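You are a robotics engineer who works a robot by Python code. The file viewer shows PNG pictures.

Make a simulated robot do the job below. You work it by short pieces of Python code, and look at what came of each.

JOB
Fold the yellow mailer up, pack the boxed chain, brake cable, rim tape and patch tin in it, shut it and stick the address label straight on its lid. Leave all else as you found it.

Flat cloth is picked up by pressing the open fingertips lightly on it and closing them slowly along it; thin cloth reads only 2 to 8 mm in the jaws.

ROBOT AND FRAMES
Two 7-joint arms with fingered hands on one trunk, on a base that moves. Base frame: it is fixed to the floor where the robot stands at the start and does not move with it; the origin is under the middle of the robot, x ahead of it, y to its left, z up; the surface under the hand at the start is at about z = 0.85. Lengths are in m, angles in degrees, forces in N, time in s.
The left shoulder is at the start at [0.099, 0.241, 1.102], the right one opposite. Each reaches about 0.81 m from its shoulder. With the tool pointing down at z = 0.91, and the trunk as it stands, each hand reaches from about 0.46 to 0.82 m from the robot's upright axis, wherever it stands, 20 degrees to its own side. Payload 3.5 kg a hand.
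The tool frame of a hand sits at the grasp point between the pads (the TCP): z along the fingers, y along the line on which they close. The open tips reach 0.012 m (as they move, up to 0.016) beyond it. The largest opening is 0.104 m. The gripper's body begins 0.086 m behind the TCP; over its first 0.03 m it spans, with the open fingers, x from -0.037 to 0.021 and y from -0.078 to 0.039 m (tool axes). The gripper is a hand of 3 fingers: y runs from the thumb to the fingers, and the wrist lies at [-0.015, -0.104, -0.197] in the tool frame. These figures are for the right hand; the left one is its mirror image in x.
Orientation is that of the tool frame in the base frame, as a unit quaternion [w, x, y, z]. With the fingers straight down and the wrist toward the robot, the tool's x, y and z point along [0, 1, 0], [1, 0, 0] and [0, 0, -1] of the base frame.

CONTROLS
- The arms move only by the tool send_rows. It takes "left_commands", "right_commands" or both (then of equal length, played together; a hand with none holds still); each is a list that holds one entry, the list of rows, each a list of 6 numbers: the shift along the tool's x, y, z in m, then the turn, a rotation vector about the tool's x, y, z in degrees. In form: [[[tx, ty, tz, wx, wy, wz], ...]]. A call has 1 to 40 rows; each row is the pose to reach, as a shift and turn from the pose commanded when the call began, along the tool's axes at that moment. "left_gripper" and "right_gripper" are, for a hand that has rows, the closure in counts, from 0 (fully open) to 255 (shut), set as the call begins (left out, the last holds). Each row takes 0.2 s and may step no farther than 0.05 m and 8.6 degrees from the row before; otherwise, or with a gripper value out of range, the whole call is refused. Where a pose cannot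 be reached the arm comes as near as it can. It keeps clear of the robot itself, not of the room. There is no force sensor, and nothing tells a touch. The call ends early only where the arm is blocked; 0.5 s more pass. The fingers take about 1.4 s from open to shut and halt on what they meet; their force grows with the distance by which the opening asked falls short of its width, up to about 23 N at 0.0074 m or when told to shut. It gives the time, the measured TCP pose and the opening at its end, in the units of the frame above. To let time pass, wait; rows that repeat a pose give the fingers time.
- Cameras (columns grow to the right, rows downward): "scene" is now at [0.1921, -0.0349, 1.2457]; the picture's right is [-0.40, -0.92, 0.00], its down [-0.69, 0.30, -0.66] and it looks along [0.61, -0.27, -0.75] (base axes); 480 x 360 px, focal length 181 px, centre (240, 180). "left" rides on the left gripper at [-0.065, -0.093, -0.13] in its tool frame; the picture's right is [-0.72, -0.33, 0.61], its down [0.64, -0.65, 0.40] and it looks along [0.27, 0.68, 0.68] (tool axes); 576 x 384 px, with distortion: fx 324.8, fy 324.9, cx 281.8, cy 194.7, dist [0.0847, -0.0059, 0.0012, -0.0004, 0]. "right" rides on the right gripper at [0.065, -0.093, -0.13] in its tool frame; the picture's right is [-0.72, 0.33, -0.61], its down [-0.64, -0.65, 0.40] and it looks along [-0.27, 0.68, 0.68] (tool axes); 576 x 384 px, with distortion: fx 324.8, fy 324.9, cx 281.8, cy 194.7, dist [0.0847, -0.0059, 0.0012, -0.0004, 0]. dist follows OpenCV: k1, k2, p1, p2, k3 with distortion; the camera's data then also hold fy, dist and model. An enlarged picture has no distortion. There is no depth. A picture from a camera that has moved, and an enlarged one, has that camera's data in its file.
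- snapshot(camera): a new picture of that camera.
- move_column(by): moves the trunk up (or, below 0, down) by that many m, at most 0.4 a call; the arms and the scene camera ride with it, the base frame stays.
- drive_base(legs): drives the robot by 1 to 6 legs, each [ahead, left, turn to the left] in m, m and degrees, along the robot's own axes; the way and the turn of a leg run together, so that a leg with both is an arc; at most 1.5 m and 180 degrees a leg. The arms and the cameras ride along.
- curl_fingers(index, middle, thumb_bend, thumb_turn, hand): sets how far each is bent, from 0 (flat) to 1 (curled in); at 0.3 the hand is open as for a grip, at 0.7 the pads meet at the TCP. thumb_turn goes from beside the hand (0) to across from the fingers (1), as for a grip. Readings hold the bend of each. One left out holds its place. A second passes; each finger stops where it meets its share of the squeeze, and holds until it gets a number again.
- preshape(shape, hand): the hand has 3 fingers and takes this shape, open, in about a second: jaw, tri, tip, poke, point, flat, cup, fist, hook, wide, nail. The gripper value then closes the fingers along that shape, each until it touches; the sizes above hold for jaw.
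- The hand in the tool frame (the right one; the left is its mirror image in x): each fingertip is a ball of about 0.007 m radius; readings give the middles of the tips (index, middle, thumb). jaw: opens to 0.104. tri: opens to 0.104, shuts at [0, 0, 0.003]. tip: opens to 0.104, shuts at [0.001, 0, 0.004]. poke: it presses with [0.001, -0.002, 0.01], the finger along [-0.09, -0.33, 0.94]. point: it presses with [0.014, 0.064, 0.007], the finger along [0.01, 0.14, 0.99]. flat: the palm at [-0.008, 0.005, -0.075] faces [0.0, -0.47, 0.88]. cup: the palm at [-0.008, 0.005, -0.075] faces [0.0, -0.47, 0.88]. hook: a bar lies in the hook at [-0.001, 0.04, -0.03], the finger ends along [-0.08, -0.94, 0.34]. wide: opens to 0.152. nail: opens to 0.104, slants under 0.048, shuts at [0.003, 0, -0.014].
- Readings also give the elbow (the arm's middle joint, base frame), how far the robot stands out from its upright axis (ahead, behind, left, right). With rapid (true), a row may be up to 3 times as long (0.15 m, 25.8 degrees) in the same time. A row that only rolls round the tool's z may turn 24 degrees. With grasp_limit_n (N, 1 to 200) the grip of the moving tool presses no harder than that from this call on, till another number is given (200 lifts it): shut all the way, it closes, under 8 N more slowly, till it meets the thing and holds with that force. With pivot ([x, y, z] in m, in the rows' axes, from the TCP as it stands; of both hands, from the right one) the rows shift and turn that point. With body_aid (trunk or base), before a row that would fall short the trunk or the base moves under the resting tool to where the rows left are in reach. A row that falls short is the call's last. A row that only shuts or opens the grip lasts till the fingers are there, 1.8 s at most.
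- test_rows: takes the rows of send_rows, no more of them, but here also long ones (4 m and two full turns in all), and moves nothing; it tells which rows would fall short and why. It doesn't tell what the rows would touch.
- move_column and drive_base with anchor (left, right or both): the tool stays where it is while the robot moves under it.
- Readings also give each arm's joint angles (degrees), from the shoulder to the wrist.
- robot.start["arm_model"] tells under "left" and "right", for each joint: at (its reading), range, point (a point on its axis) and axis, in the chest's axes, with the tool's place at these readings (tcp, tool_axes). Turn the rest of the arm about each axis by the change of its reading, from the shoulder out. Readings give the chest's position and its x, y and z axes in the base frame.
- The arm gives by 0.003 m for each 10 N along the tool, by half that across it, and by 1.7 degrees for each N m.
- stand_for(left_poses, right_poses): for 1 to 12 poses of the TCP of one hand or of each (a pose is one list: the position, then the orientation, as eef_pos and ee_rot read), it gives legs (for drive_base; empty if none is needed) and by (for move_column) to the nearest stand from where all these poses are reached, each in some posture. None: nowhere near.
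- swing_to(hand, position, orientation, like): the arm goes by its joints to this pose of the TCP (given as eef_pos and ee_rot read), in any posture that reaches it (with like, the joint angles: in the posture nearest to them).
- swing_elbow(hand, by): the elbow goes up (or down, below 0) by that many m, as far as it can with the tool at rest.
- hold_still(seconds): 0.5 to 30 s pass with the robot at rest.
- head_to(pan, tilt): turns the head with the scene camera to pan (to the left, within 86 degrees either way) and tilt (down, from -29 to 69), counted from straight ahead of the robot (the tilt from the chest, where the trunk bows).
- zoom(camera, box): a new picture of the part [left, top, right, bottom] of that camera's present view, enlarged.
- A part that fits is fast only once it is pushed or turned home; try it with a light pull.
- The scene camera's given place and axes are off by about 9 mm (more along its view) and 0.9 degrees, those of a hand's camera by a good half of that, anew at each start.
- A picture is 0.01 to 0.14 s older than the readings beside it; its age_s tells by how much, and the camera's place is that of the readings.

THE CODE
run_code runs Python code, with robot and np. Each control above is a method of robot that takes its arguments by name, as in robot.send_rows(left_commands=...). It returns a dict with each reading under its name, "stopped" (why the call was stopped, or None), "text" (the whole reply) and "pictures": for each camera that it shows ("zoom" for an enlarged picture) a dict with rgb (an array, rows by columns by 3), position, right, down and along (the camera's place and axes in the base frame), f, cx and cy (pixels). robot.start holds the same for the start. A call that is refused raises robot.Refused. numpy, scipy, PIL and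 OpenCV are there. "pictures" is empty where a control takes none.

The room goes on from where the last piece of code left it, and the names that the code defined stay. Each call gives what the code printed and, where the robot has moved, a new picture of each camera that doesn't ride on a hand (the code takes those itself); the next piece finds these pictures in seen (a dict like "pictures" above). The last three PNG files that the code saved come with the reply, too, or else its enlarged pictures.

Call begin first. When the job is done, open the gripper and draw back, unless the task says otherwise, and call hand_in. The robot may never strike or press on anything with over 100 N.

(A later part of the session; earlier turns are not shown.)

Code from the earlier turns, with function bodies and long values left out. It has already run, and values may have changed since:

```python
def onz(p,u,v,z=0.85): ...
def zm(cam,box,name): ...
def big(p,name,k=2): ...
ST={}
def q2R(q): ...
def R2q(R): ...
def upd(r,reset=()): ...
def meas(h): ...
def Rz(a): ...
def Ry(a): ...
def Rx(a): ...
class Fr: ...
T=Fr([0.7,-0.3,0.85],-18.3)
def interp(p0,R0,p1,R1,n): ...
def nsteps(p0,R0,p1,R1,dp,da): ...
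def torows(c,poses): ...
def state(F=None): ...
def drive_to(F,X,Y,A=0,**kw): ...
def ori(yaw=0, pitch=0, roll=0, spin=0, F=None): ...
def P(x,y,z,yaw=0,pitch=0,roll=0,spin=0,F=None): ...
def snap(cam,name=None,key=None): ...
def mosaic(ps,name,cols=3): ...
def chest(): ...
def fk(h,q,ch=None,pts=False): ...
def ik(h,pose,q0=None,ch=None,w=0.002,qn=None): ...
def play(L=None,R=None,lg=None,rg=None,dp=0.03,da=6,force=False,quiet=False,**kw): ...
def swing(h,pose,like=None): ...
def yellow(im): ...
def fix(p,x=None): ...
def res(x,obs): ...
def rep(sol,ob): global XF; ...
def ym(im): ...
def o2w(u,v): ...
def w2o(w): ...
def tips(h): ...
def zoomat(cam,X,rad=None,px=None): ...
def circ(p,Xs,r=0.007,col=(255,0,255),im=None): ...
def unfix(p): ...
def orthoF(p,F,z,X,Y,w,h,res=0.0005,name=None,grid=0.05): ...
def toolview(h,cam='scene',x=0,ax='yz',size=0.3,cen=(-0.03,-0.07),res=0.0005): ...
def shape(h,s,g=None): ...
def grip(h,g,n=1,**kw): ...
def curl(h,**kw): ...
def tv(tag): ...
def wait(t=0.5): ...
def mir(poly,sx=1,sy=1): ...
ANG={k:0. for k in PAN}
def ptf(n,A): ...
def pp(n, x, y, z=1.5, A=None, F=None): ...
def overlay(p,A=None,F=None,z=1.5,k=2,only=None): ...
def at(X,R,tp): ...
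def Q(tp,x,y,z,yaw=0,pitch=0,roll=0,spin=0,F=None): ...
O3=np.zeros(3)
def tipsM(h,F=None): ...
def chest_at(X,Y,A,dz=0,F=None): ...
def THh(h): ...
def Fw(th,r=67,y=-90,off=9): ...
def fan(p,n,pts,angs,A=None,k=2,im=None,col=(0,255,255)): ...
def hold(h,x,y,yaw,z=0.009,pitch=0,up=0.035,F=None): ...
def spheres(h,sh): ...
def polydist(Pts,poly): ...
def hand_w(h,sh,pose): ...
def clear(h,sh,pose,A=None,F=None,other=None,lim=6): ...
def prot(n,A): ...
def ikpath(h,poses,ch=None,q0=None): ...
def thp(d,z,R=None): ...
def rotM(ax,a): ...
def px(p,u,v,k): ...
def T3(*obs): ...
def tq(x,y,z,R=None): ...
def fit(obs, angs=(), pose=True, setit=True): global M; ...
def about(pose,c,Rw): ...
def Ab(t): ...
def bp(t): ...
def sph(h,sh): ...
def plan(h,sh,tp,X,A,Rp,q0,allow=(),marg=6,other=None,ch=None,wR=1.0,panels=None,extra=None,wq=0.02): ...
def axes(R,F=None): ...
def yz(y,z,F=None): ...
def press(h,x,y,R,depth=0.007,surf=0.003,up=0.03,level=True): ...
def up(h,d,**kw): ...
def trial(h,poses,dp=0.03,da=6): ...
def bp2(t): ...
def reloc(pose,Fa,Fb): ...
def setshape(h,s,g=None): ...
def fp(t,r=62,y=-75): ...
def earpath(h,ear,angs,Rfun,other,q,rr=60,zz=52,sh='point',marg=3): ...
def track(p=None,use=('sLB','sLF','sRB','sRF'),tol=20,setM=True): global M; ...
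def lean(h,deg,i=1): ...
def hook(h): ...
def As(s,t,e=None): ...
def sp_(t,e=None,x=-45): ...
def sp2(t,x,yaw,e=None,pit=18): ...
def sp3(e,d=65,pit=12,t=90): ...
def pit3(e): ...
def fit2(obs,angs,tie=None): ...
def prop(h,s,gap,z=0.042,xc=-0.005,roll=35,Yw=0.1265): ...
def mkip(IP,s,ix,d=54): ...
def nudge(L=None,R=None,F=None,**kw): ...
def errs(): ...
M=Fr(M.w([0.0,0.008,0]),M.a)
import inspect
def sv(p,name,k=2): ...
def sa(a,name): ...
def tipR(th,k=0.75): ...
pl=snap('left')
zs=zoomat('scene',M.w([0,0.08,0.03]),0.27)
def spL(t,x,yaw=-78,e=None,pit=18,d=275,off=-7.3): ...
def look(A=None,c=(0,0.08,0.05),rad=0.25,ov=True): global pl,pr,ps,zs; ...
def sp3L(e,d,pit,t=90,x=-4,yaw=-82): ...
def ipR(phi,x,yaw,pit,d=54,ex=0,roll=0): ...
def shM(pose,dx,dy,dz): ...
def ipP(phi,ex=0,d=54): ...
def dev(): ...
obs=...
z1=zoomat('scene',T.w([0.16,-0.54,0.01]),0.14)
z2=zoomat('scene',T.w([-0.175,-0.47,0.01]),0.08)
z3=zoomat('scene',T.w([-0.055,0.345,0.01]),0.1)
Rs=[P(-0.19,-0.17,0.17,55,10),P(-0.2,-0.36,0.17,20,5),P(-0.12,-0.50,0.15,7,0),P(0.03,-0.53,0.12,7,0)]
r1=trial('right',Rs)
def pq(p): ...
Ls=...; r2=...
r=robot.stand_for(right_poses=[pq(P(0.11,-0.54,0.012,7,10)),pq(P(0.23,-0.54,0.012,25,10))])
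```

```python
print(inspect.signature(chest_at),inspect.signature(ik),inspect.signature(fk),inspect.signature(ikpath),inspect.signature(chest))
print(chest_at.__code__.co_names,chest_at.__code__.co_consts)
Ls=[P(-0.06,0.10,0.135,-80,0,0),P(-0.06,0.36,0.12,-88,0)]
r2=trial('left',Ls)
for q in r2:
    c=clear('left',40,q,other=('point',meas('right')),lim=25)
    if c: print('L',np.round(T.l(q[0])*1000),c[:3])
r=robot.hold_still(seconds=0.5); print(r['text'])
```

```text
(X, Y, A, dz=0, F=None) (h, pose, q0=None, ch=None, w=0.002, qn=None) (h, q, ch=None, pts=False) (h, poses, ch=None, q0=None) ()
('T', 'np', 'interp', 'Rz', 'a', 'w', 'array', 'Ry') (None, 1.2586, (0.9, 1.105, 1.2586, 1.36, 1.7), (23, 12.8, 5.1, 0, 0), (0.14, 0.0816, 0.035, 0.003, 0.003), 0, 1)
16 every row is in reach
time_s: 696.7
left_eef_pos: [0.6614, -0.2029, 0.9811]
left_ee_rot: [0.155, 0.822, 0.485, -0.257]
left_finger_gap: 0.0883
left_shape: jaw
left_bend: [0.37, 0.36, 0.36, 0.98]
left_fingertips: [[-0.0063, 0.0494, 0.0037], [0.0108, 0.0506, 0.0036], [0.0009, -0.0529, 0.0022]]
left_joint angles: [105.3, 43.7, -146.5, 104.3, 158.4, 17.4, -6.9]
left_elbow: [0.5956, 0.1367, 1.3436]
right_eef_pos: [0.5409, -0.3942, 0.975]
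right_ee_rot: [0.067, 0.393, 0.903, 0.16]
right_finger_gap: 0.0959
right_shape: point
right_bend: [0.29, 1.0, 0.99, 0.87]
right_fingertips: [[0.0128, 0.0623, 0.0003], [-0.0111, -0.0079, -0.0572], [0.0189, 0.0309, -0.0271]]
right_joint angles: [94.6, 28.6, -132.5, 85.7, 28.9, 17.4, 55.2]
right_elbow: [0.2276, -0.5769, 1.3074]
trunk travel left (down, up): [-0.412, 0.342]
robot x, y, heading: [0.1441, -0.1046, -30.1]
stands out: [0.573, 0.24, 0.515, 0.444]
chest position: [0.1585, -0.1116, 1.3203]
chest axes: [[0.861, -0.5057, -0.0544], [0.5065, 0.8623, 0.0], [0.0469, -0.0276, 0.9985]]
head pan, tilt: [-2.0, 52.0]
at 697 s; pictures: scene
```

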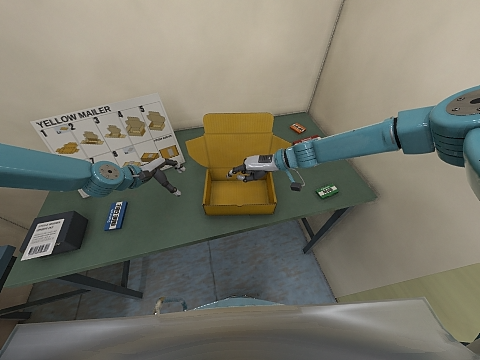

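```python
q0=np.array([61.3, 24.2, -95.7, 106.4, 19.0, -60, 60])
tg={'chain0':P(0.11,-0.54,0.012,7,0),'chain10':P(0.11,-0.54,0.012,7,12),'tape0':P(0.23,-0.54,0.012,25,0),'tape15':P(0.23,-0.54,0.012,25,15),'tin':P(-0.175,-0.47,0.012,7,0),'tray':Q(O3,0.012,0,0.015,0,0),'trayU':Q(O3,0.0,0,0.13,0,0)}
o=ik('right',tg['tin'],q0); print(o)
o=fk('right',o[0],pts=True); print(o)
```

```text
(array([ 32.0732,  52.1676, -45.3195,  74.5386,  66.6803, -36.587 , -10.4439]), np.float64(4.06635919161451e-07), np.float64(0.0), np.float64(69.46137239604472))
(array([ 0.3863, -0.6913,  0.862 ]), array([[ 0.196 ,  0.9806,  0.    ],
       [ 0.9806, -0.1959,  0.    ],
       [-0.    , -0.    , -1.    ]]), array([[ 0.0877, -0.271 ,  1.3194],
       [ 0.0537, -0.3288,  1.3194],
       [ 0.0407, -0.4041,  1.2708],
       [ 0.0386, -0.5817,  1.1533],
       [ 0.1083, -0.6303,  1.1139],
       [ 0.2809, -0.6857,  1.0592],
       [ 0.3133, -0.6921,  1.0152]]))
at 697 s; pictures: none, as the robot has not moved
```

```python
for X,Y,A_,dz in [(-0.53,-0.03,-12,0),(-0.53,-0.03,-12,-0.1),(-0.53,-0.03,-12,-0.18),(-0.53,-0.03,0,-0.1),(-0.53,-0.03,0,-0.18),(-0.53,-0.03,10,-0.15),(-0.53,-0.1,0,-0.12),(-0.53,-0.15,0,-0.12)]:
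    ch=chest_at(X,Y,A_,dz)
    s=f'{X,Y,A_,dz}: '
    for k,p in tg.items():
        q,ep,er,mg=ik('right',p,q0,ch)
        el=T.l(fk('right',q,ch,pts=True)[2][3])
        s+=f'\n   {k} e={ep*1000:.0f}mm m={mg:.0f} q4={q[3]:.0f} elb={np.round(el,2).tolist()}'
    print(s)
```

```text
(-0.53, -0.03, -12, 0): 
   chain0 e=34mm m=10 q4=12 elb=[-0.27, -0.41, 0.3]
   chain10 e=24mm m=10 q4=12 elb=[-0.28, -0.42, 0.29]
   tape0 e=119mm m=9 q4=11 elb=[-0.26, -0.39, 0.31]
   tape15 e=113mm m=9 q4=11 elb=[-0.27, -0.4, 0.3]
   tin e=0mm m=36 q4=108 elb=[-0.52, -0.57, 0.32]
   tray e=0mm m=30 q4=100 elb=[-0.28, -0.38, 0.25]
   trayU e=0mm m=29 q4=113 elb=[-0.24, -0.38, 0.4]
(-0.53, -0.03, -12, -0.1): 
   chain0 e=3mm m=13 q4=15 elb=[-0.24, -0.44, 0.25]
   chain10 e=0mm m=40 q4=42 elb=[-0.29, -0.47, 0.19]
   tape0 e=76mm m=10 q4=12 elb=[-0.23, -0.41, 0.25]
   tape15 e=66mm m=10 q4=12 elb=[-0.23, -0.42, 0.24]
   tin e=0mm m=20 q4=124 elb=[-0.53, -0.58, 0.29]
   tray e=0mm m=28 q4=115 elb=[-0.21, -0.38, 0.29]
   trayU e=0mm m=24 q4=120 elb=[-0.23, -0.38, 0.41]
(-0.53, -0.03, -12, -0.18): 
   chain0 e=0mm m=43 q4=45 elb=[-0.26, -0.5, 0.18]
   chain10 e=0mm m=59 q4=61 elb=[-0.3, -0.52, 0.14]
   tape0 e=54mm m=10 q4=12 elb=[-0.2, -0.42, 0.21]
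   tape15 e=42mm m=10 q4=12 elb=[-0.21, -0.43, 0.19]
   tin e=0mm m=12 q4=132 elb=[-0.54, -0.58, 0.26]
   tray e=0mm m=22 q4=122 elb=[-0.2, -0.38, 0.3]
   trayU e=0mm m=23 q4=121 elb=[-0.23, -0.38, 0.38]
(-0.53, -0.03, 0, -0.1): 
   chain0 e=0mm m=48 q4=50 elb=[-0.26, -0.49, 0.22]
   chain10 e=0mm m=60 q4=62 elb=[-0.3, -0.51, 0.18]
   tape0 e=50mm m=10 q4=12 elb=[-0.18, -0.41, 0.25]
   tape15 e=41mm m=10 q4=12 elb=[-0.19, -0.42, 0.24]
   tin e=0mm m=14 q4=130 elb=[-0.49, -0.56, 0.38]
   tray e=0mm m=17 q4=127 elb=[-0.16, -0.38, 0.3]
   trayU e=0mm m=12 q4=132 elb=[-0.18, -0.38, 0.42]
(-0.53, -0.03, 0, -0.18): 
   chain0 e=0mm m=54 q4=64 elb=[-0.27, -0.53, 0.18]
   chain10 e=0mm m=63 q4=75 elb=[-0.31, -0.54, 0.14]
   tape0 e=33mm m=10 q4=12 elb=[-0.16, -0.42, 0.21]
   tape15 e=22mm m=10 q4=12 elb=[-0.17, -0.44, 0.2]
   tin e=0mm m=8 q4=136 elb=[-0.55, -0.54, 0.27]
   tray e=0mm m=9 q4=135 elb=[-0.15, -0.37, 0.31]
   trayU e=0mm m=12 q4=132 elb=[-0.19, -0.38, 0.38]
(-0.53, -0.03, 10, -0.15): 
   chain0 e=0mm m=57 q4=69 elb=[-0.27, -0.52, 0.2]
   chain10 e=0mm m=65 q4=78 elb=[-0.3, -0.52, 0.16]
   tape0 e=26mm m=10 q4=12 elb=[-0.14, -0.41, 0.23]
   tape15 e=17mm m=10 q4=12 elb=[-0.15, -0.43, 0.21]
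   tin e=0mm m=9 q4=135 elb=[-0.5, -0.5, 0.37]
   tray e=0mm m=2 q4=142 elb=[-0.11, -0.37, 0.3]
   trayU e=0mm m=2 q4=142 elb=[-0.15, -0.38, 0.4]
(-0.53, -0.1, 0, -0.12): 
   chain0 e=0mm m=60 q4=70 elb=[-0.27, -0.58, 0.21]
   chain10 e=0mm m=64 q4=80 elb=[-0.31, -0.6, 0.2]
   tape0 e=29mm m=10 q4=12 elb=[-0.16, -0.46, 0.24]
   tape15 e=17mm m=10 q4=12 elb=[-0.17, -0.48, 0.23]
   tin e=1mm m=1 q4=143 elb=[-0.48, -0.63, 0.35]
   tray e=0mm m=24 q4=120 elb=[-0.14, -0.37, 0.31]
   trayU e=0mm m=22 q4=122 elb=[-0.17, -0.37, 0.42]
(-0.53, -0.15, 0, -0.12): 
   chain0 e=0mm m=60 q4=78 elb=[-0.27, -0.63, 0.21]
   chain10 e=0mm m=56 q4=88 elb=[-0.3, -0.65, 0.2]
   tape0 e=19mm m=10 q4=12 elb=[-0.16, -0.49, 0.24]
   tape15 e=6mm m=12 q4=14 elb=[-0.17, -0.51, 0.22]
   tin e=16mm m=1 q4=143 elb=[-0.45, -0.69, 0.31]
   tray e=0mm m=24 q4=111 elb=[-0.14, -0.37, 0.31]
   trayU e=0mm m=25 q4=113 elb=[-0.17, -0.37, 0.42]
at 697 s; pictures: none, as the robot has not moved
```

```python
play(L=Ls)
Rs=[P(-0.19,-0.17,0.17,55,10),P(-0.2,-0.36,0.17,30,5),P(-0.22,-0.44,0.14,15,0)]
play(R=Rs)
setshape('right','jaw',0)
state()
pl=snap('left'); pr=snap('right')
_=trial('left',[P(-0.1,0.36,0.16,-135,15)])
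sv(pl,'a.png',2); sv(pr,'b.png',2)
```

```text
left err(T) mm [0.9 3.8 2.5] deg 0.2
right jaw [[0.0059, 0.0575, 0.0029], [-0.0109, 0.0586, 0.0044], [0.0008, -0.0592, 0.0012]]
t 709.4 base [-0.5891  0.011 ] -11.8 chest [-0.5727  0.0077  0.4675]
left [-0.0597  0.363   0.122 ] y [ 0.03 -1.   -0.  ] z [ 0.  0. -1.] gap 0.0883 jaw q [83.5, 65.5, -107.7, 60.8, 140.6, -65.5, -99.7] elb [-0.3   0.47  0.43]
right [-0.2177 -0.4388  0.1407] y [ 0.97  0.26 -0.  ] z [-0.    0.01 -1.  ] gap 0.0967 jaw q [17.3, 59.8, -16.4, 103.9, -113.4, 60.0, 172.0] elb [-0.6  -0.5   0.32]
6 every row is in reach
at 709 s; pictures: scene, a.png, b.png
```

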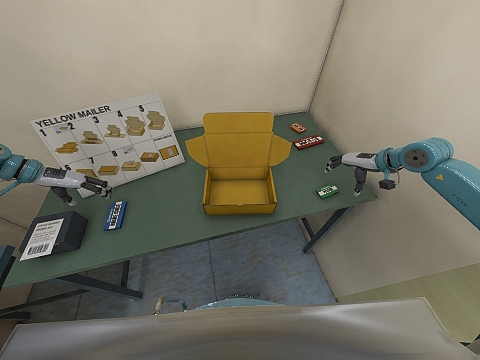

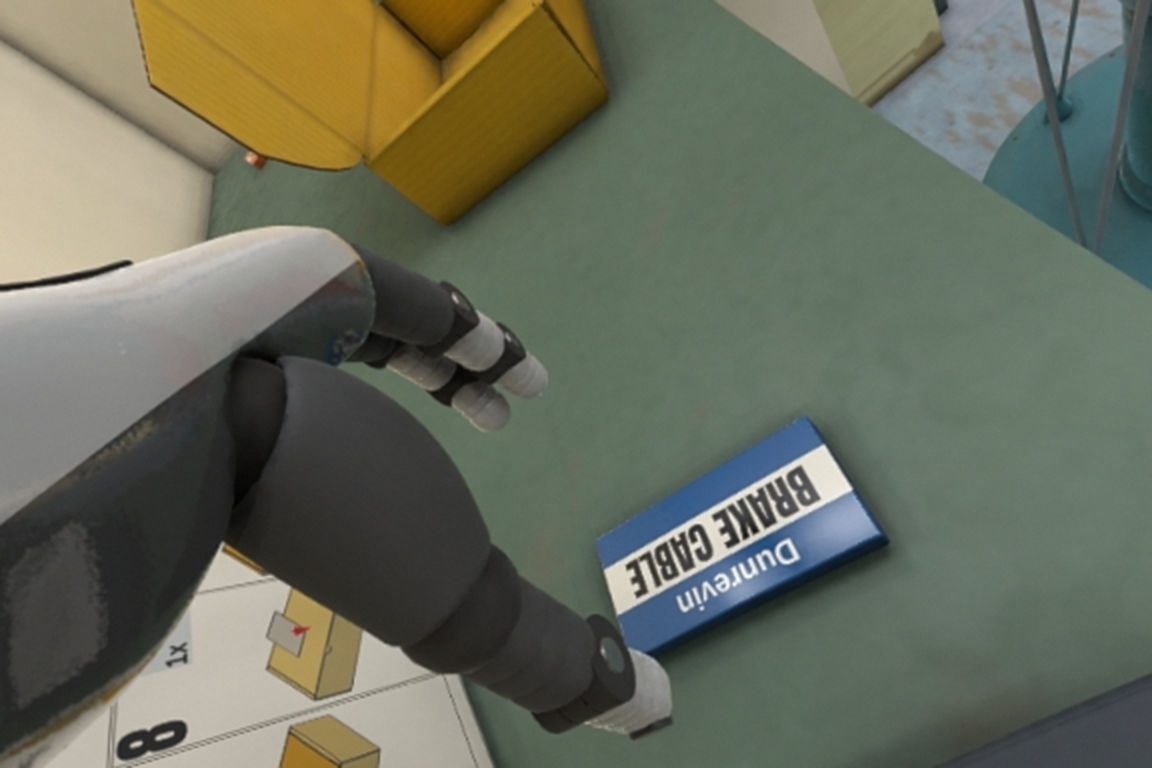

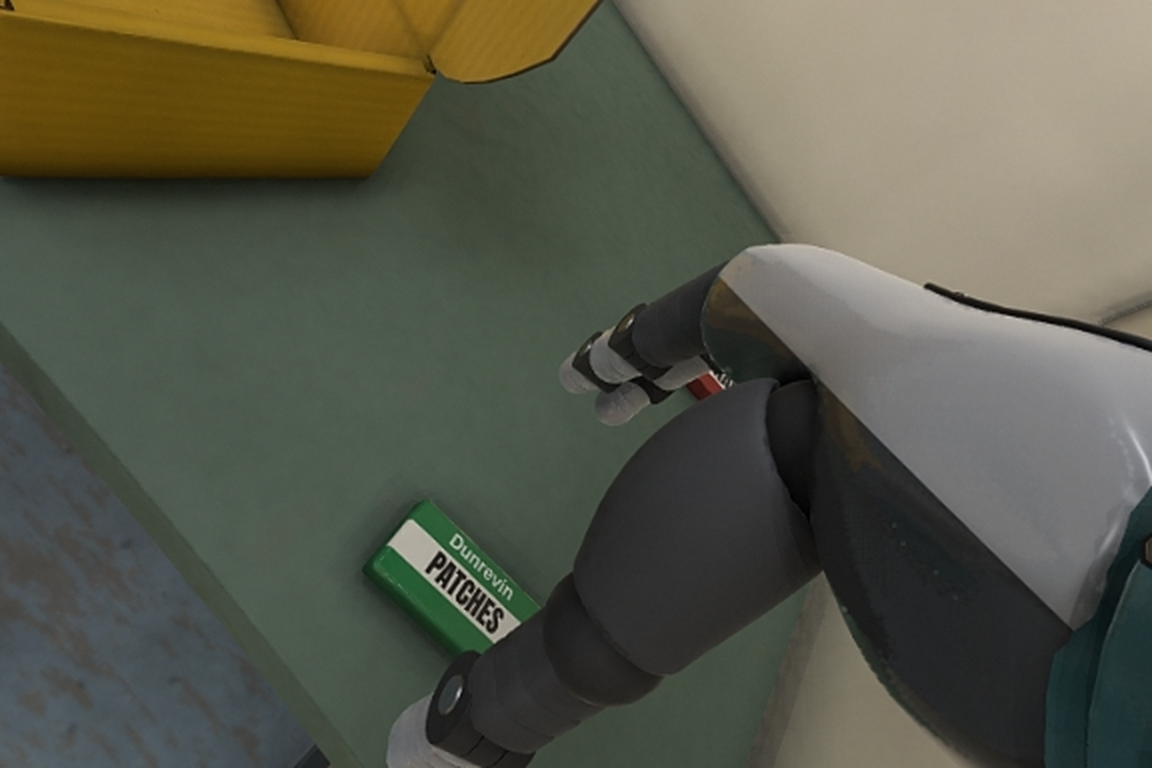

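```python
plc=pl; prt=pr
z3=zoomat('scene',T.w([-0.055,0.345,0.01]),0.1)
play(L=[P(-0.1,0.36,0.16,-135,15)])
pl=snap('left'); sv(pl,'a.png',2); sv(z3,'b.png',2); state()
```

```text
t 713.8 base [-0.5891  0.011 ] -11.8 chest [-0.5734  0.0074  0.4688]
left [-0.0993  0.3605  0.161 ] y [-0.68 -0.68  0.26] z [-0.18 -0.19 -0.97] gap 0.0883 jaw q [80.3, 42.1, -113.1, 18.7, 144.8, -115.8, -147.4] elb [-0.24  0.37  0.4 ]
right [-0.2178 -0.4389  0.1407] y [ 0.97  0.26 -0.  ] z [-0.    0.01 -1.  ] gap 0.0967 jaw q [17.3, 59.7, -16.4, 103.8, -113.5, 60.0, 172.0] elb [-0.6  -0.5   0.32]
at 714 s; pictures: scene, a.png, b.png
```

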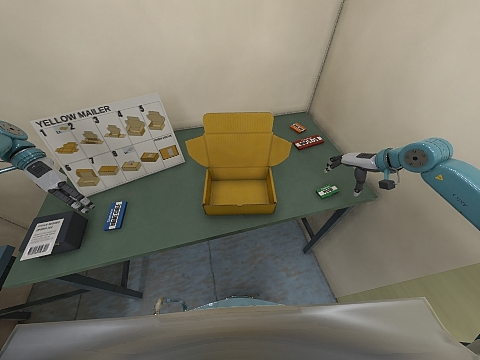

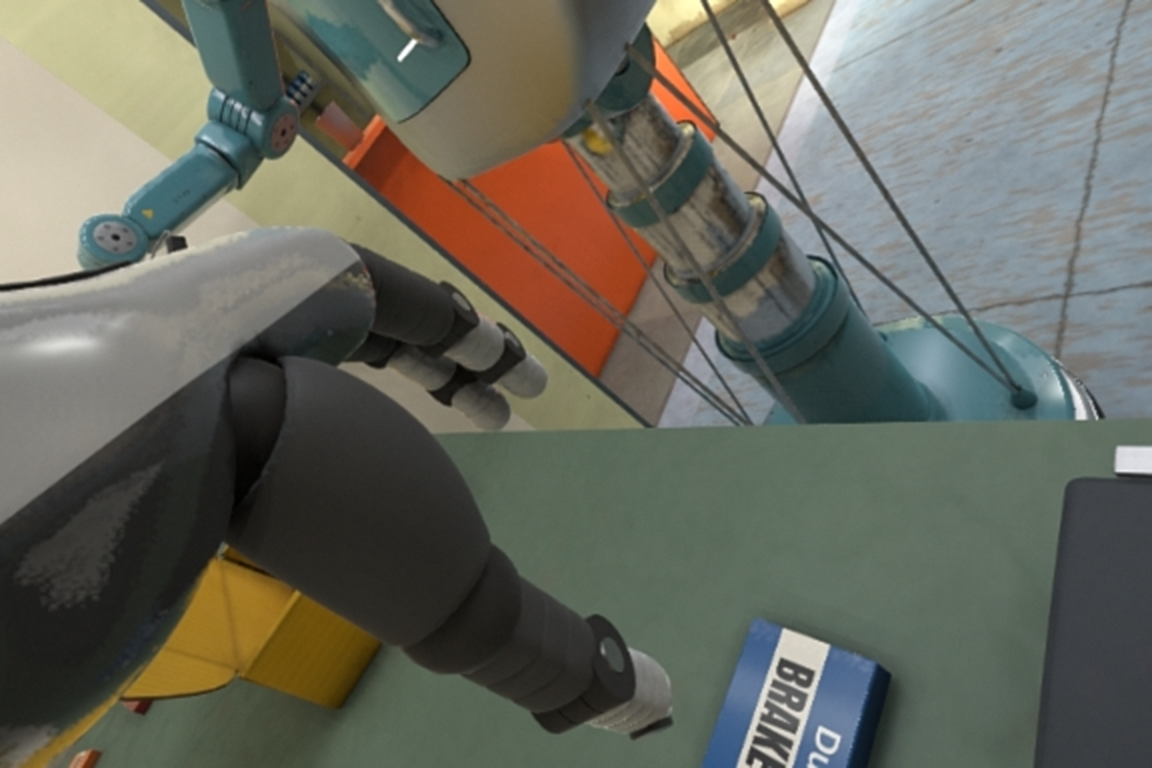

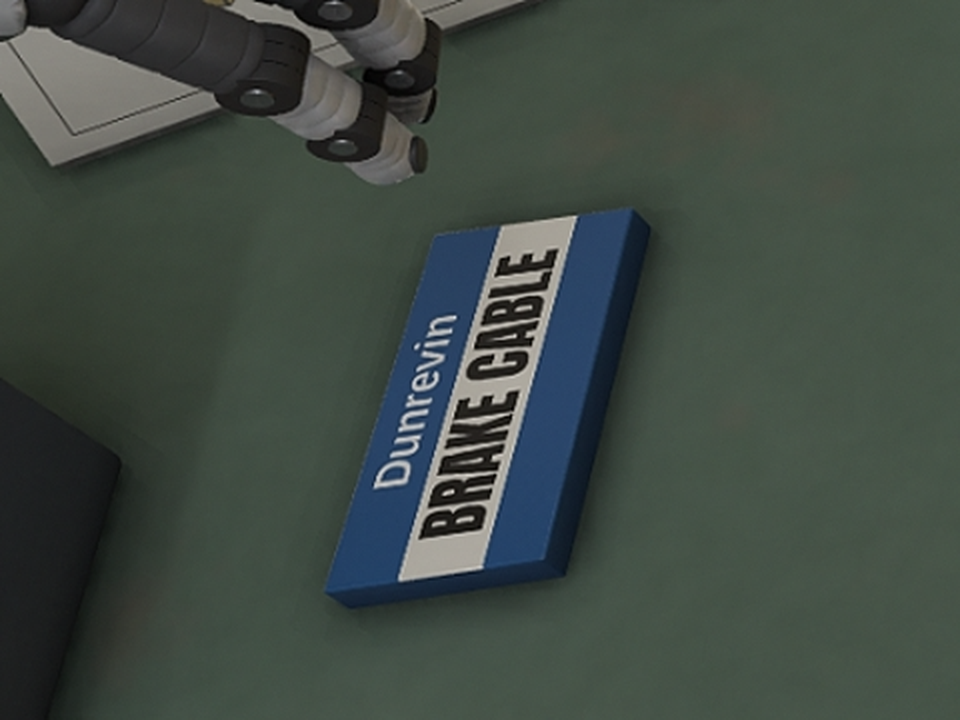

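```python
def T3T(*obs):
    import io,contextlib
    with contextlib.redirect_stdout(io.StringIO()) as f: X=T3(*obs)
    return X,f.getvalue().strip()
X,s=T3T(px(z3,545,560,2),px(plc,806,418,2)); print(X,s)
def TT(*obs):
    X,s=T3T(*obs); X=np.array(X,float)
    W=X if abs(X[2]-0.85)<0.4 else M.w(X if np.abs(X).max()<2 else X/1000)
    print(np.round(T.l(W)*1000,1),s[s.index(']')+1:]); return T.l(W)
c=[TT(px(z3,545,560,2),px(plc,806,418,2)),TT(px(z3,325,593,2),px(plc,888,540,2)),TT(px(z3,632,208,2),px(plc,597,540,2))]
TT(px(z3,545,560,2),px(pl,756,620,2));TT(px(z3,325,593,2),px(pl,876,662,2))
print(np.linalg.norm(c[0]-c[1]),np.linalg.norm(c[0]-c[2]),(c[1]+c[2])/2,np.degrees(np.arctan2(*(c[2]-c[0])[1::-1])))
CAB=(c[1]+c[2])/2
tg.update({'tapeW':P(0.23,-0.54,0.012,-65,0),'tapeWr':P(0.23,-0.54,0.012,-65,0,-15),'tapeWr2':P(0.23,-0.54,0.012,-65,0,15)})
for X,Y,A_,dz in [(-0.48,-0.04,0,-0.08),(-0.47,-0.06,0,-0.1),(-0.47,-0.06,-8,-0.1),(-0.47,-0.06,8,-0.06)]:
    ch=chest_at(X,Y,A_,dz)
    s=f'{X,Y,A_,dz}: '
    for k,p in tg.items():
        q,ep,er,mg=ik('right',p,q0,ch)
        el=T.l(fk('right',q,ch,pts=True)[2][3])
        s+=f'\n   {k} e={ep*1000:.0f}mm m={mg:.0f} q={np.round(q).astype(int).tolist()} elb={np.round(el,2).tolist()}'
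    print(s)
```

```text
[0.6867 0.0387 0.8623] [-122.2  421.6   12.3] [4.5 4.5]
[-119.   317.4   12.3]  [4.5 4.5]
[-114.4  371.4   12.3]  [3.9 3.9]
[-14.1 306.9  15.6]  [2.9 2.9]
[-123.3  317.    13.9]  [1.4 1.4]
[-118.8  369.6   15.6]  [1.7 1.7]
0.054210411520050884 0.10540417852624386 [-0.0643  0.3392  0.0139] -5.711506014076753
(-0.48, -0.04, 0, -0.08): 
   chain0 e=0mm m=63 q=[55, 61, -42, 68, 75, -52, -11] elb=[-0.27, -0.53, 0.23]
   chain10 e=0mm m=68 q=[38, 63, -28, 76, 76, -39, -12] elb=[-0.31, -0.54, 0.21]
   tape0 e=29mm m=10 q=[82, 34, -53, 12, 92, -52, -61] elb=[-0.14, -0.43, 0.26]
   tape15 e=20mm m=10 q=[77, 36, -44, 12, 106, -49, -76] elb=[-0.16, -0.44, 0.25]
   tin e=0mm m=9 q=[41, 116, -80, 135, 16, -16, 74] elb=[-0.45, -0.56, 0.42]
   tray e=0mm m=12 q=[98, 21, -115, 132, 43, -96, 131] elb=[-0.11, -0.36, 0.31]
   trayU e=0mm m=5 q=[125, 19, -111, 139, 69, -89, 133] elb=[-0.13, -0.36, 0.44]
   tapeW e=14mm m=10 q=[84, 22, -65, 12, 33, -58, 67] elb=[-0.12, -0.37, 0.26]
   tapeWr e=33mm m=10 q=[85, 19, -70, 12, 31, -64, 63] elb=[-0.11, -0.35, 0.26]
   tapeWr2 e=0mm m=28 q=[76, 31, -52, 30, 29, -56, 73] elb=[-0.15, -0.42, 0.24]
(-0.47, -0.06, 0, -0.1): 
   chain0 e=0mm m=64 q=[57, 67, -48, 79, 75, -51, -1] elb=[-0.27, -0.57, 0.22]
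   chain10 e=0mm m=58 q=[44, 72, -42, 86, 75, -34, 1] elb=[-0.31, -0.58, 0.23]
   tape0 e=14mm m=10 q=[84, 33, -45, 12, 83, -58, -59] elb=[-0.13, -0.45, 0.25]
   tape15 e=5mm m=12 q=[78, 36, -30, 14, 90, -55, -72] elb=[-0.14, -0.46, 0.23]
   tin e=0mm m=2 q=[47, 120, -82, 142, 20, -18, 70] elb=[-0.46, -0.58, 0.41]
   tray e=0mm m=11 q=[106, 14, -116, 133, 51, -95, 138] elb=[-0.09, -0.35, 0.32]
   trayU e=0mm m=6 q=[131, 14, -108, 138, 77, -88, 136] elb=[-0.12, -0.35, 0.45]
   tapeW e=2mm m=15 q=[86, 22, -61, 17, 30, -66, 67] elb=[-0.1, -0.39, 0.25]
   tapeWr e=20mm m=10 q=[89, 18, -75, 12, 36, -70, 63] elb=[-0.09, -0.37, 0.25]
   tapeWr2 e=0mm m=48 q=[77, 40, -64, 50, 36, -65, 85] elb=[-0.15, -0.48, 0.22]
(-0.47, -0.06, -8, -0.1): 
   chain0 e=0mm m=61 q=[69, 53, -56, 70, 73, -54, -4] elb=[-0.27, -0.56, 0.21]
   chain10 e=0mm m=65 q=[67, 61, -65, 79, 76, -34, 0] elb=[-0.31, -0.58, 0.22]
   tape0 e=28mm m=10 q=[86, 23, -54, 12, 87, -52, -57] elb=[-0.15, -0.44, 0.25]
   tape15 e=18mm m=10 q=[82, 26, -44, 12, 98, -49, -71] elb=[-0.16, -0.46, 0.24]
   tin e=0mm m=4 q=[42, 107, -67, 140, 39, -27, 52] elb=[-0.48, -0.6, 0.37]
   tray e=0mm m=18 q=[104, 7, -113, 126, 50, -93, 131] elb=[-0.12, -0.36, 0.31]
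   trayU e=0mm m=13 q=[128, 8, -105, 131, 75, -86, 130] elb=[-0.15, -0.36, 0.44]
   tapeW e=17mm m=10 q=[88, 11, -68, 12, 33, -60, 68] elb=[-0.13, -0.38, 0.25]
   tapeWr e=36mm m=10 q=[89, 9, -74, 12, 32, -66, 65] elb=[-0.13, -0.37, 0.25]
   tapeWr2 e=0mm m=23 q=[84, 19, -60, 25, 32, -57, 75] elb=[-0.15, -0.42, 0.23]
(-0.47, -0.06, 8, -0.06): 
   chain0 e=0mm m=65 q=[29, 74, -29, 79, 78, -43, -3] elb=[-0.27, -0.56, 0.26]
   chain10 e=0mm m=59 q=[14, 80, -26, 85, 82, -21, 0] elb=[-0.29, -0.58, 0.28]
   tape0 e=13mm m=10 q=[75, 42, -42, 12, 88, -56, -63] elb=[-0.11, -0.44, 0.27]
   tape15 e=5mm m=12 q=[67, 43, -19, 14, 90, -55, -77] elb=[-0.13, -0.46, 0.25]
   tin e=0mm m=7 q=[47, 121, -100, 137, -22, -18, 107] elb=[-0.41, -0.57, 0.44]
   tray e=0mm m=10 q=[93, 24, -118, 134, 40, -101, 138] elb=[-0.07, -0.35, 0.31]
   trayU e=0mm m=1 q=[122, 20, -115, 143, 69, -92, 144] elb=[-0.08, -0.33, 0.45]
   tapeW e=0mm m=26 q=[77, 36, -64, 28, 35, -66, 73] elb=[-0.1, -0.41, 0.26]
   tapeWr e=16mm m=10 q=[82, 27, -74, 12, 37, -67, 65] elb=[-0.08, -0.36, 0.27]
   tapeWr2 e=0mm m=51 q=[64, 49, -53, 53, 33, -62, 86] elb=[-0.15, -0.47, 0.24]
at 714 s; pictures: none, as the robot has not moved
```

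```python
def qnow(h): return np.array(ST[h+'_joint angles'],float)
def simswing(h,pose,like,n=8,sh=0):
    q1=qnow(h); q2,ep,er,mg=ik(h,pose,np.array(like,float))
    print('to',np.round(q2),'err',round(ep*1000,1),'margin',round(mg))
    for s in np.linspace(0,1,n+1):
        q=q1+(q2-q1)*s; p,R,pts=fk(h,q,pts=True)
        n_,W,r=hand_w(h,sh,(p,R)); Lt=np.array([T.l(w) for w in W])
        print(round(s,2),'tcp',np.round(T.l(p),2),'elb',np.round(T.l(pts[3]),2),'min',np.round((Lt-r[:,None]).min(0),2),'max',np.round((Lt+r[:,None]).max(0),2),clear(h,sh,(p,R),lim=40)[:1])
    return q2
play(L=[P(-0.08,0.35,0.16,-90,5),P(-0.12,0.33,0.2,-60,5)])
q2=simswing('right',P(-0.2,-0.42,0.2,10,0),[40,55,-50,90,60,-40,0])
```

```text
to [ 54.  73. -57. 109.  70. -53.  14.] err 0.0 margin 35
0.0 tcp [-0.22 -0.44  0.14] elb [-0.59 -0.5   0.32] min [-0.37 -0.54  0.13] max [-0.15 -0.37  0.4 ] []
0.12 tcp [-0.18 -0.37  0.2 ] elb [-0.59 -0.5   0.33] min [-0.37 -0.53  0.17] max [-0.12 -0.33  0.41] []
0.25 tcp [-0.15 -0.33  0.26] elb [-0.58 -0.51  0.34] min [-0.36 -0.53  0.22] max [-0.1  -0.29  0.42] []
0.38 tcp [-0.12 -0.34  0.32] elb [-0.57 -0.51  0.35] min [-0.36 -0.52  0.27] max [-0.07 -0.3   0.42] []
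0.5 tcp [-0.1  -0.36  0.35] elb [-0.57 -0.51  0.36] min [-0.35 -0.52  0.29] max [-0.05 -0.33  0.43] []
0.62 tcp [-0.08 -0.41  0.34] elb [-0.57 -0.52  0.38] min [-0.35 -0.51  0.29] max [-0.03 -0.34  0.44] []
0.75 tcp [-0.09 -0.44  0.3 ] elb [-0.57 -0.52  0.39] min [-0.35 -0.51  0.25] max [-0.04 -0.34  0.44] []
0.88 tcp [-0.13 -0.44  0.24] elb [-0.57 -0.52  0.4 ] min [-0.36 -0.51  0.21] max [-0.07 -0.34  0.45] []
1.0 tcp [-0.2  -0.42  0.2 ] elb [-0.57 -0.53  0.41] min [-0.36 -0.51  0.19] max [-0.13 -0.34  0.46] []
at 719 s; pictures: scene
```

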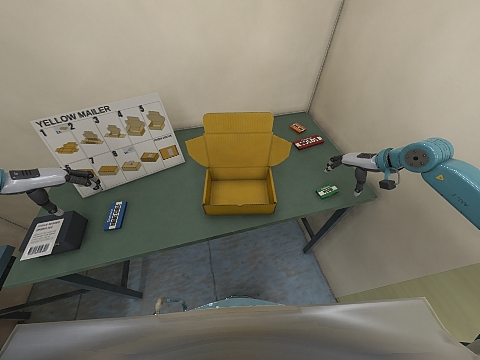

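```python
play(R=[P(-0.24,-0.45,0.22,15,0)])
tgt=P(-0.22,-0.44,0.24,10,5)
q2=simswing('right',tgt,[40,55,-50,90,60,-40,0],n=4)
swing('right',tgt,like=list(q2))
state()
```

```text
to [ 44.  82. -44. 114.  76. -48.  10.] err 0.0 margin 30
0.0 tcp [-0.24 -0.45  0.22] elb [-0.6  -0.5   0.33] min [-0.39 -0.55  0.21] max [-0.17 -0.38  0.47] []
0.25 tcp [-0.19 -0.33  0.33] elb [-0.59 -0.51  0.35] min [-0.39 -0.54  0.29] max [-0.14 -0.28  0.48] []
0.5 tcp [-0.14 -0.35  0.43] elb [-0.59 -0.52  0.38] min [-0.38 -0.53  0.37] max [-0.1  -0.32  0.51] []
0.75 tcp [-0.11 -0.44  0.37] elb [-0.6  -0.53  0.41] min [-0.38 -0.53  0.32] max [-0.06 -0.35  0.49] []
1.0 tcp [-0.22 -0.44  0.24] elb [-0.61 -0.53  0.43] min [-0.39 -0.53  0.23] max [-0.15 -0.36  0.49] []
t 726.3 base [-0.5891  0.011 ] -11.8 chest [-0.5727  0.0087  0.4693]
left [-0.121   0.3316  0.2006] y [ 0.5  -0.86  0.09] z [ 0.05 -0.08 -1.  ] gap 0.0883 jaw q [93.9, 92.4, -106.0, 104.5, 120.0, -43.8, -53.6] elb [-0.42  0.53  0.46]
right [-0.2198 -0.4398  0.2402] y [0.98 0.17 0.09] z [ 0.09  0.01 -1.  ] gap 0.0966 jaw q [41.1, 81.5, -41.4, 114.3, 75.4, -48.3, 10.2] elb [-0.61 -0.53  0.43]
at 726 s; pictures: scene
```

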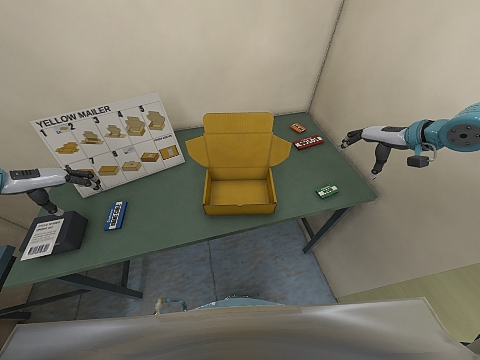

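```python
play(R=[P(-0.07,-0.52,0.19,7,5)])
drive_to(T,-0.53,-0.03,0,anchor='right')
state()
r=robot.move_column(by=-0.16,anchor='both'); upd(r,('left','right')); print(r['stopped'])
state()
```

```text
t 733.9 base [-0.5331 -0.0329] 0.0 chest [-0.5147 -0.0291  0.4691]
left [-0.1414  0.382   0.2002] y [ 0.66 -0.74  0.09] z [ 0.06 -0.07 -1.  ] gap 0.0883 jaw q [93.9, 92.4, -106.0, 104.5, 120.0, -43.9, -53.6] elb [-0.48  0.51  0.46]
right [-0.0706 -0.5193  0.1898] y [0.99 0.13 0.09] z [ 0.09  0.01 -1.  ] gap 0.0966 jaw q [31.1, 86.6, -42.1, 97.5, 82.1, -34.5, 4.6] elb [-0.46 -0.57  0.44]
None
t 737.1 base [-0.5332 -0.0329] 0.0 chest [-0.4749 -0.0285  0.309 ]
left [-0.1413  0.3821  0.2003] y [ 0.67 -0.74  0.09] z [ 0.06 -0.07 -1.  ] gap 0.0883 jaw q [107.3, 99.7, -80.8, 111.7, 119.3, -71.0, -36.0] elb [-0.48  0.51  0.31]
right [-0.0713 -0.5199  0.1902] y [0.99 0.12 0.09] z [ 0.08  0.01 -1.  ] gap 0.0966 jaw q [42.8, 104.5, -30.3, 106.4, 101.6, -48.0, 1.9] elb [-0.47 -0.56  0.37]
at 737 s; pictures: scene
```

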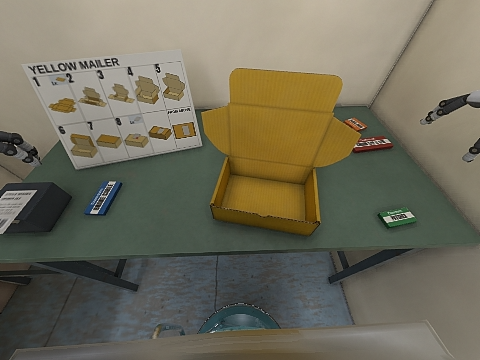

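```python
play(R=[P(0.09,-0.55,0.12,0,5)])
state()
pr=snap('right'); z1=zoomat('scene',T.w([0.16,-0.54,0.01]),0.14)
sv(pr,'a.png',2); sv(z1,'b.png',2)
```

```text
t 740.9 base [-0.5332 -0.0329] 0.0 chest [-0.4754 -0.0285  0.3073]
left [-0.1417  0.3819  0.2006] y [ 0.66 -0.74  0.09] z [ 0.06 -0.07 -1.  ] gap 0.0883 jaw q [107.5, 99.7, -80.4, 111.7, 119.4, -71.5, -35.8] elb [-0.48  0.52  0.31]
right [ 0.0907 -0.5494  0.1191] y [1.   0.01 0.08] z [ 0.08 -0.   -1.  ] gap 0.0966 jaw q [66.2, 56.1, -28.5, 66.0, 62.7, -68.6, -6.1] elb [-0.29 -0.51  0.23]
at 741 s; pictures: scene, a.png, b.png
```

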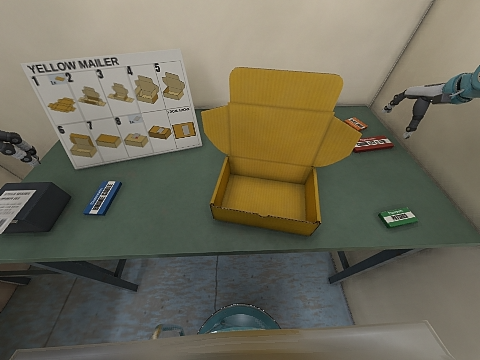

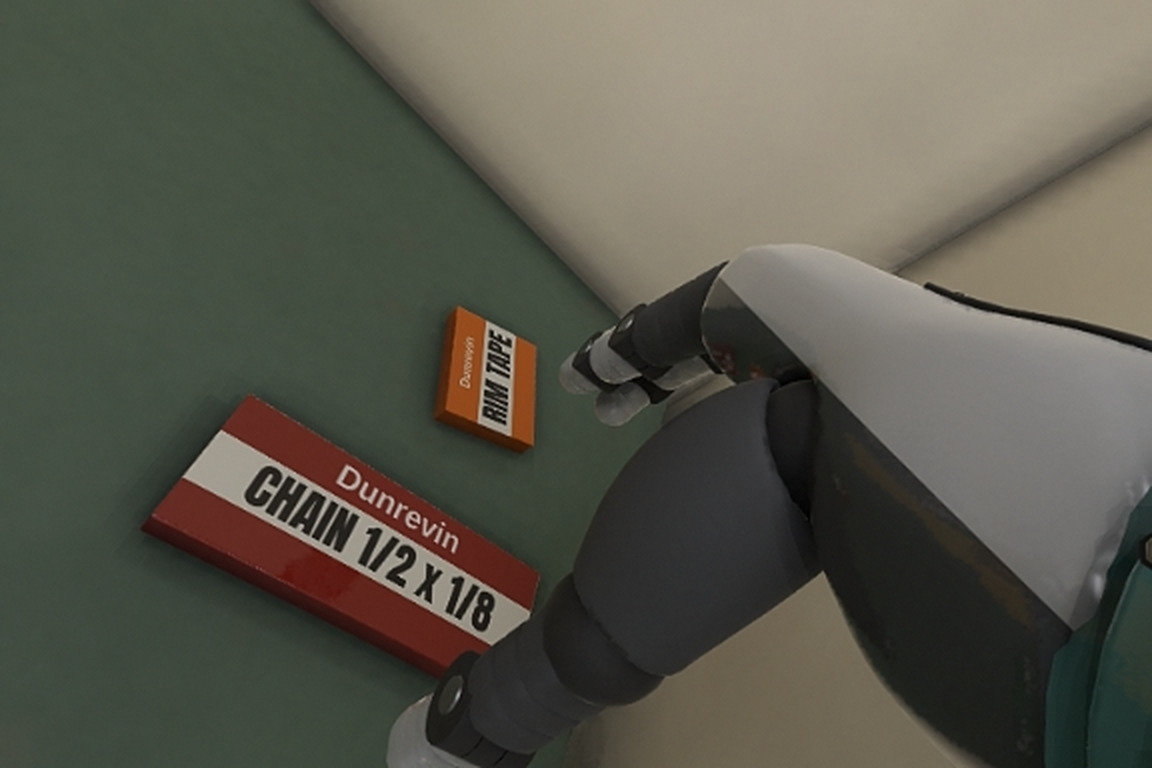

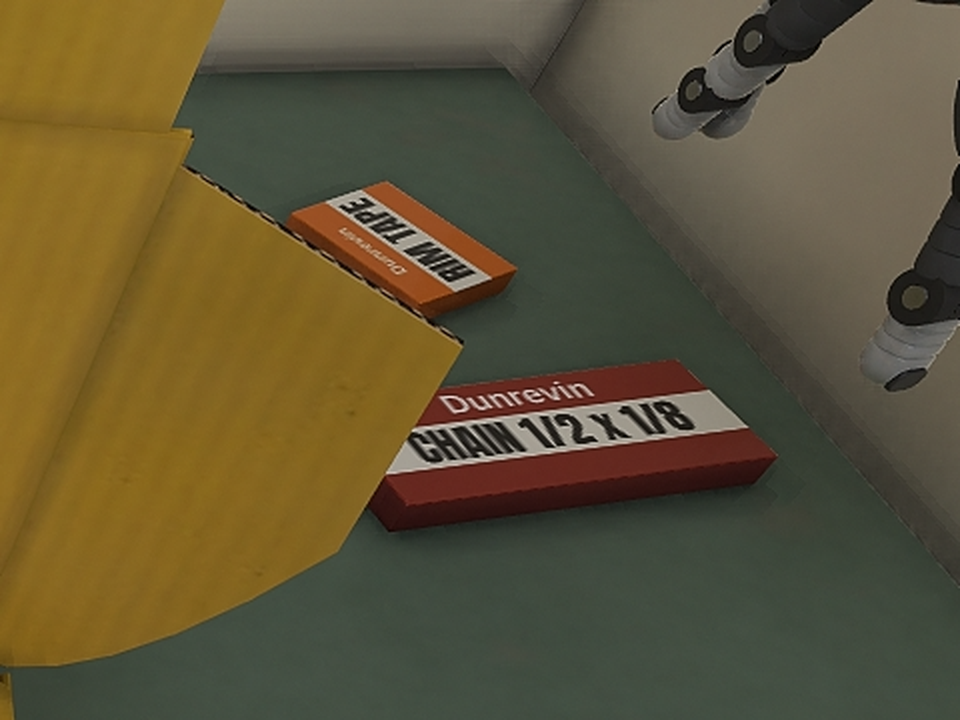

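```python
print('chain')
a=TT(px(z1,406,505,2),px(pr,153,514,2)); b=TT(px(z1,678,359,2),px(pr,541,574,2))
def oz(p,u,v,k,z):
    o=px(p,u,v,k); X=T.l(onz(o[0],o[1],o[2],0.85+z)); print(np.round(X*1000,1)); return X
h=(a[2]+b[2])/2
c1=oz(pr,249,394,2,h); c2=oz(z1,778,456,2,h); oz(pr,141,528,2,0); oz(z1,390,531,2,0)
CH=(a+b)/2; d1=b-c1; d2=c2-a
print(CH,np.linalg.norm(d1),np.linalg.norm(d2),np.linalg.norm(c1-a),np.linalg.norm(b-c2),np.degrees(np.arctan2(d1[1],d1[0]))+90,np.degrees(np.arctan2(d2[1],d2[0]))+90)
print('tape')
t1=TT(px(z1,292,212,2),px(pr,458,306,2)); t2=TT(px(z1,386,181,2),px(pr,537,345,2)); t3=TT(px(z1,517,270,2),px(pr,534,446,2)); t4=TT(px(z1,419,305,2),px(pr,444,410,2))
TP=(t1+t2+t3+t4)/4; d=(t1-t4+t2-t3)/2; w=(t1-t2+t4-t3)/2
print(TP,np.linalg.norm(d),np.linalg.norm(w),np.degrees(np.arctan2(d[1],d[0])),np.degrees(np.arctan2(w[1],w[0]))-90)
```

```text
chain
[  82.3 -474.1   10.1]  [0.3 0.3]
[ 149.  -608.8   16. ]  [0.3 0.3]
[ 134.8 -467.9   13.1]
[  96.6 -618.9   13.1]
[  81.3 -474.     0. ]
[  79.3 -472.2   -0. ]
[ 0.1156 -0.5415  0.0131] 0.14165829732705715 0.1455467299154625 0.053024104438173805 0.05341883131434867 5.730471917433803 5.65784538364187
tape
[ 261.3 -508.9    7.1]  [1.8 1.8]
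[ 281.8 -558.9    7.2]  [1.5 1.5]
[ 215.1 -583.     8.9]  [1.3 1.3]
[ 195.2 -533.     8.4]  [1.4 1.4]
[ 0.2384 -0.5459  0.0079] 0.07064895017299917 0.053909582424977585 19.90040459930897 21.99040793259873
at 741 s; pictures: none, as the robot has not moved
```

```python
def height(p,top,bot,k=2):
    o=px(p,*bot,k); B=onz(o[0],o[1],o[2],0.85)
    o=px(p,*top,k); best=min(np.arange(0.003,0.04,0.0002),key=lambda z:np.linalg.norm((onz(o[0],o[1],o[2],0.85+z)-B)[:2]))
    return round(best*1000,1)
print('chain',height(z1,(406,505),(390,531)),height(z1,(778,456),(753,484)),'tape',height(z1,(517,270),(506,287)),height(pr,(444,410),(434,418)),'cable',height(z3,(545,560),(566,574)),height(z3,(632,208),(651,226)))
setshape('right','jaw',50)
cx,cy=0.1150,-0.5425
play(R=[P(cx,cy,0.07,5.7,0)])
print(np.round(np.array([T.l(w) for w in tips('right')])*1000,1))
play(R=[P(cx,cy,0.03,5.7,0)],dp=0.012)
print(np.round(np.array([T.l(w) for w in tips('right')])*1000,1)); state()
pr=snap('right'); z1=zoomat('scene',T.w([0.12,-0.54,0.02]),0.11)
sv(pr,'a.png',2); sv(z1,'b.png',2)
```

```text
chain 12.4 13.6 tape 8.2 9.0 cable 10.0 10.6
right jaw [[0.0065, 0.0489, 0.004], [-0.0113, 0.0487, 0.0037], [0.0006, -0.0502, 0.0029]]
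[[ 164.2 -529.7   64.5]
 [ 165.8 -547.5   64.9]
 [  66.2 -545.9   65.8]]
[[ 162.6 -530.9   24.8]
 [ 164.2 -548.6   25.1]
 [  64.6 -546.7   25.9]]
t 747.9 base [-0.5331 -0.0329] 0.0 chest [-0.4749 -0.0284  0.3072]
left [-0.1412  0.382   0.2003] y [ 0.66 -0.74  0.09] z [ 0.06 -0.07 -1.  ] gap 0.0883 jaw q [107.5, 99.7, -80.4, 111.7, 119.4, -71.5, -35.8] elb [-0.48  0.52  0.31]
right [ 0.1146 -0.5423  0.0288] y [0.99 0.1  0.  ] z [ 0. -0. -1.] gap 0.0838 jaw q [68.9, 45.1, -30.8, 43.9, 63.3, -62.4, -23.8] elb [-0.25 -0.47  0.21]
at 748 s; pictures: scene, a.png, b.png
```

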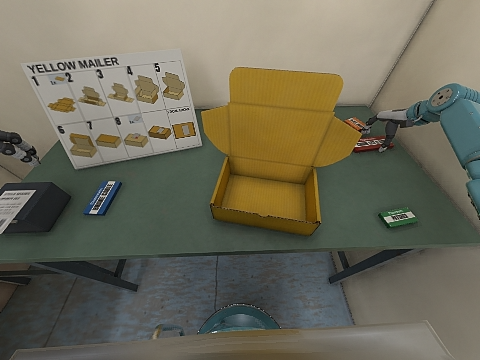

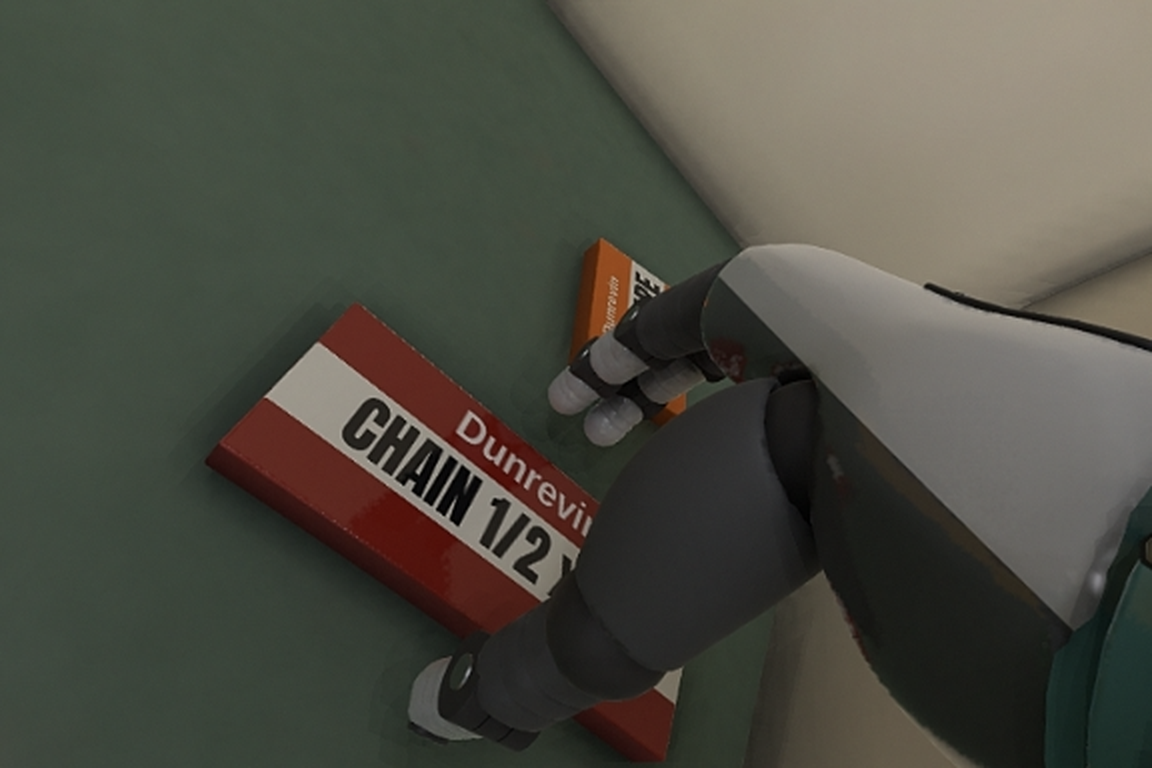

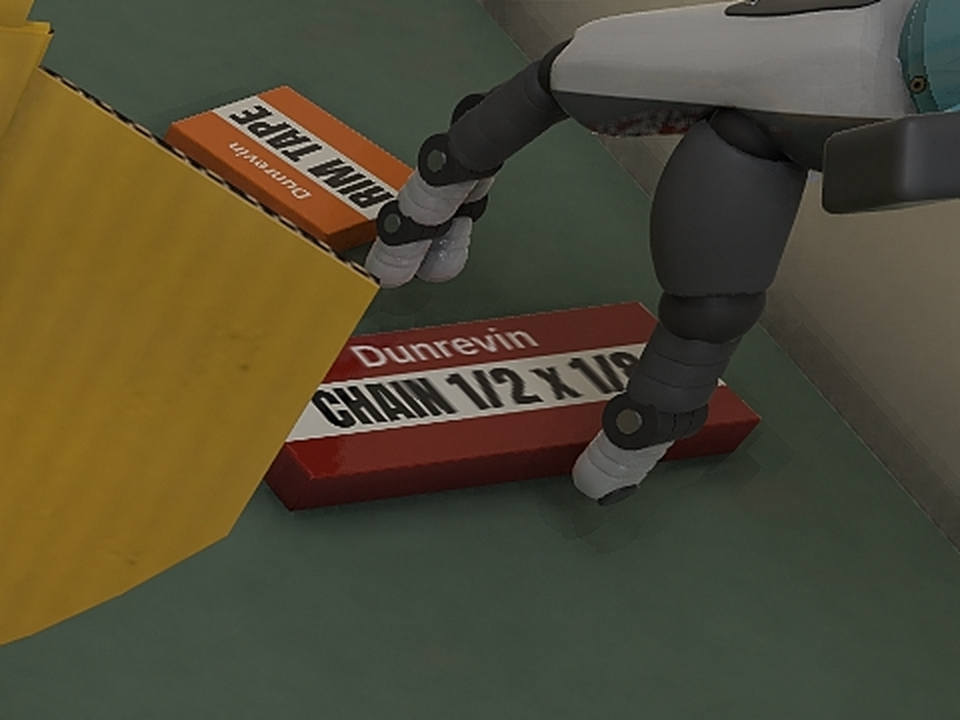

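```python
a=oz(pr,358,303,2,0.013); b=oz(pr,219,441,2,0.013); c=oz(pr,673,706,2,0.013); oz(pr,663,760,2,0); oz(pr,205,461,2,0)
print((a+c)/2)
def tipsT(h): return np.round(np.array([T.l(w) for w in tips(h)])*1000,1)
grip('right',85,n=1)
play(R=[P(cx,cy,0.018,5.7,0),P(cx,cy,0.0125,5.7,0)],dp=0.006)
print(tipsT('right')); dev()
```

```text
[ 133.2 -469.5   13. ]
[  80.3 -474.5   13. ]
[ 109.2 -611.2   13. ]
[ 102.2 -623.9    0. ]
[  80.6 -474.7    0. ]
[ 0.1212 -0.5403  0.013 ]
[[ 156.3 -530.9    7.4]
 [ 158.3 -548.3    8.3]
 [  73.2 -545.6    8.7]]
left dev mm [0. 0. 0.] rot [-0.2 -0.  -0.1] ft [[-6.3, 49.4, 3.7], [10.8, 50.6, 3.6], [0.9, -52.9, 2.2]]
right dev mm [-0.2  0.9 -0.6] rot [-0.  -0.1  0.1] ft [[6.4, 42.1, 4.6], [-11.1, 42.3, 3.7], [0.2, -42.1, 3.1]]
at 750 s; pictures: scene
```

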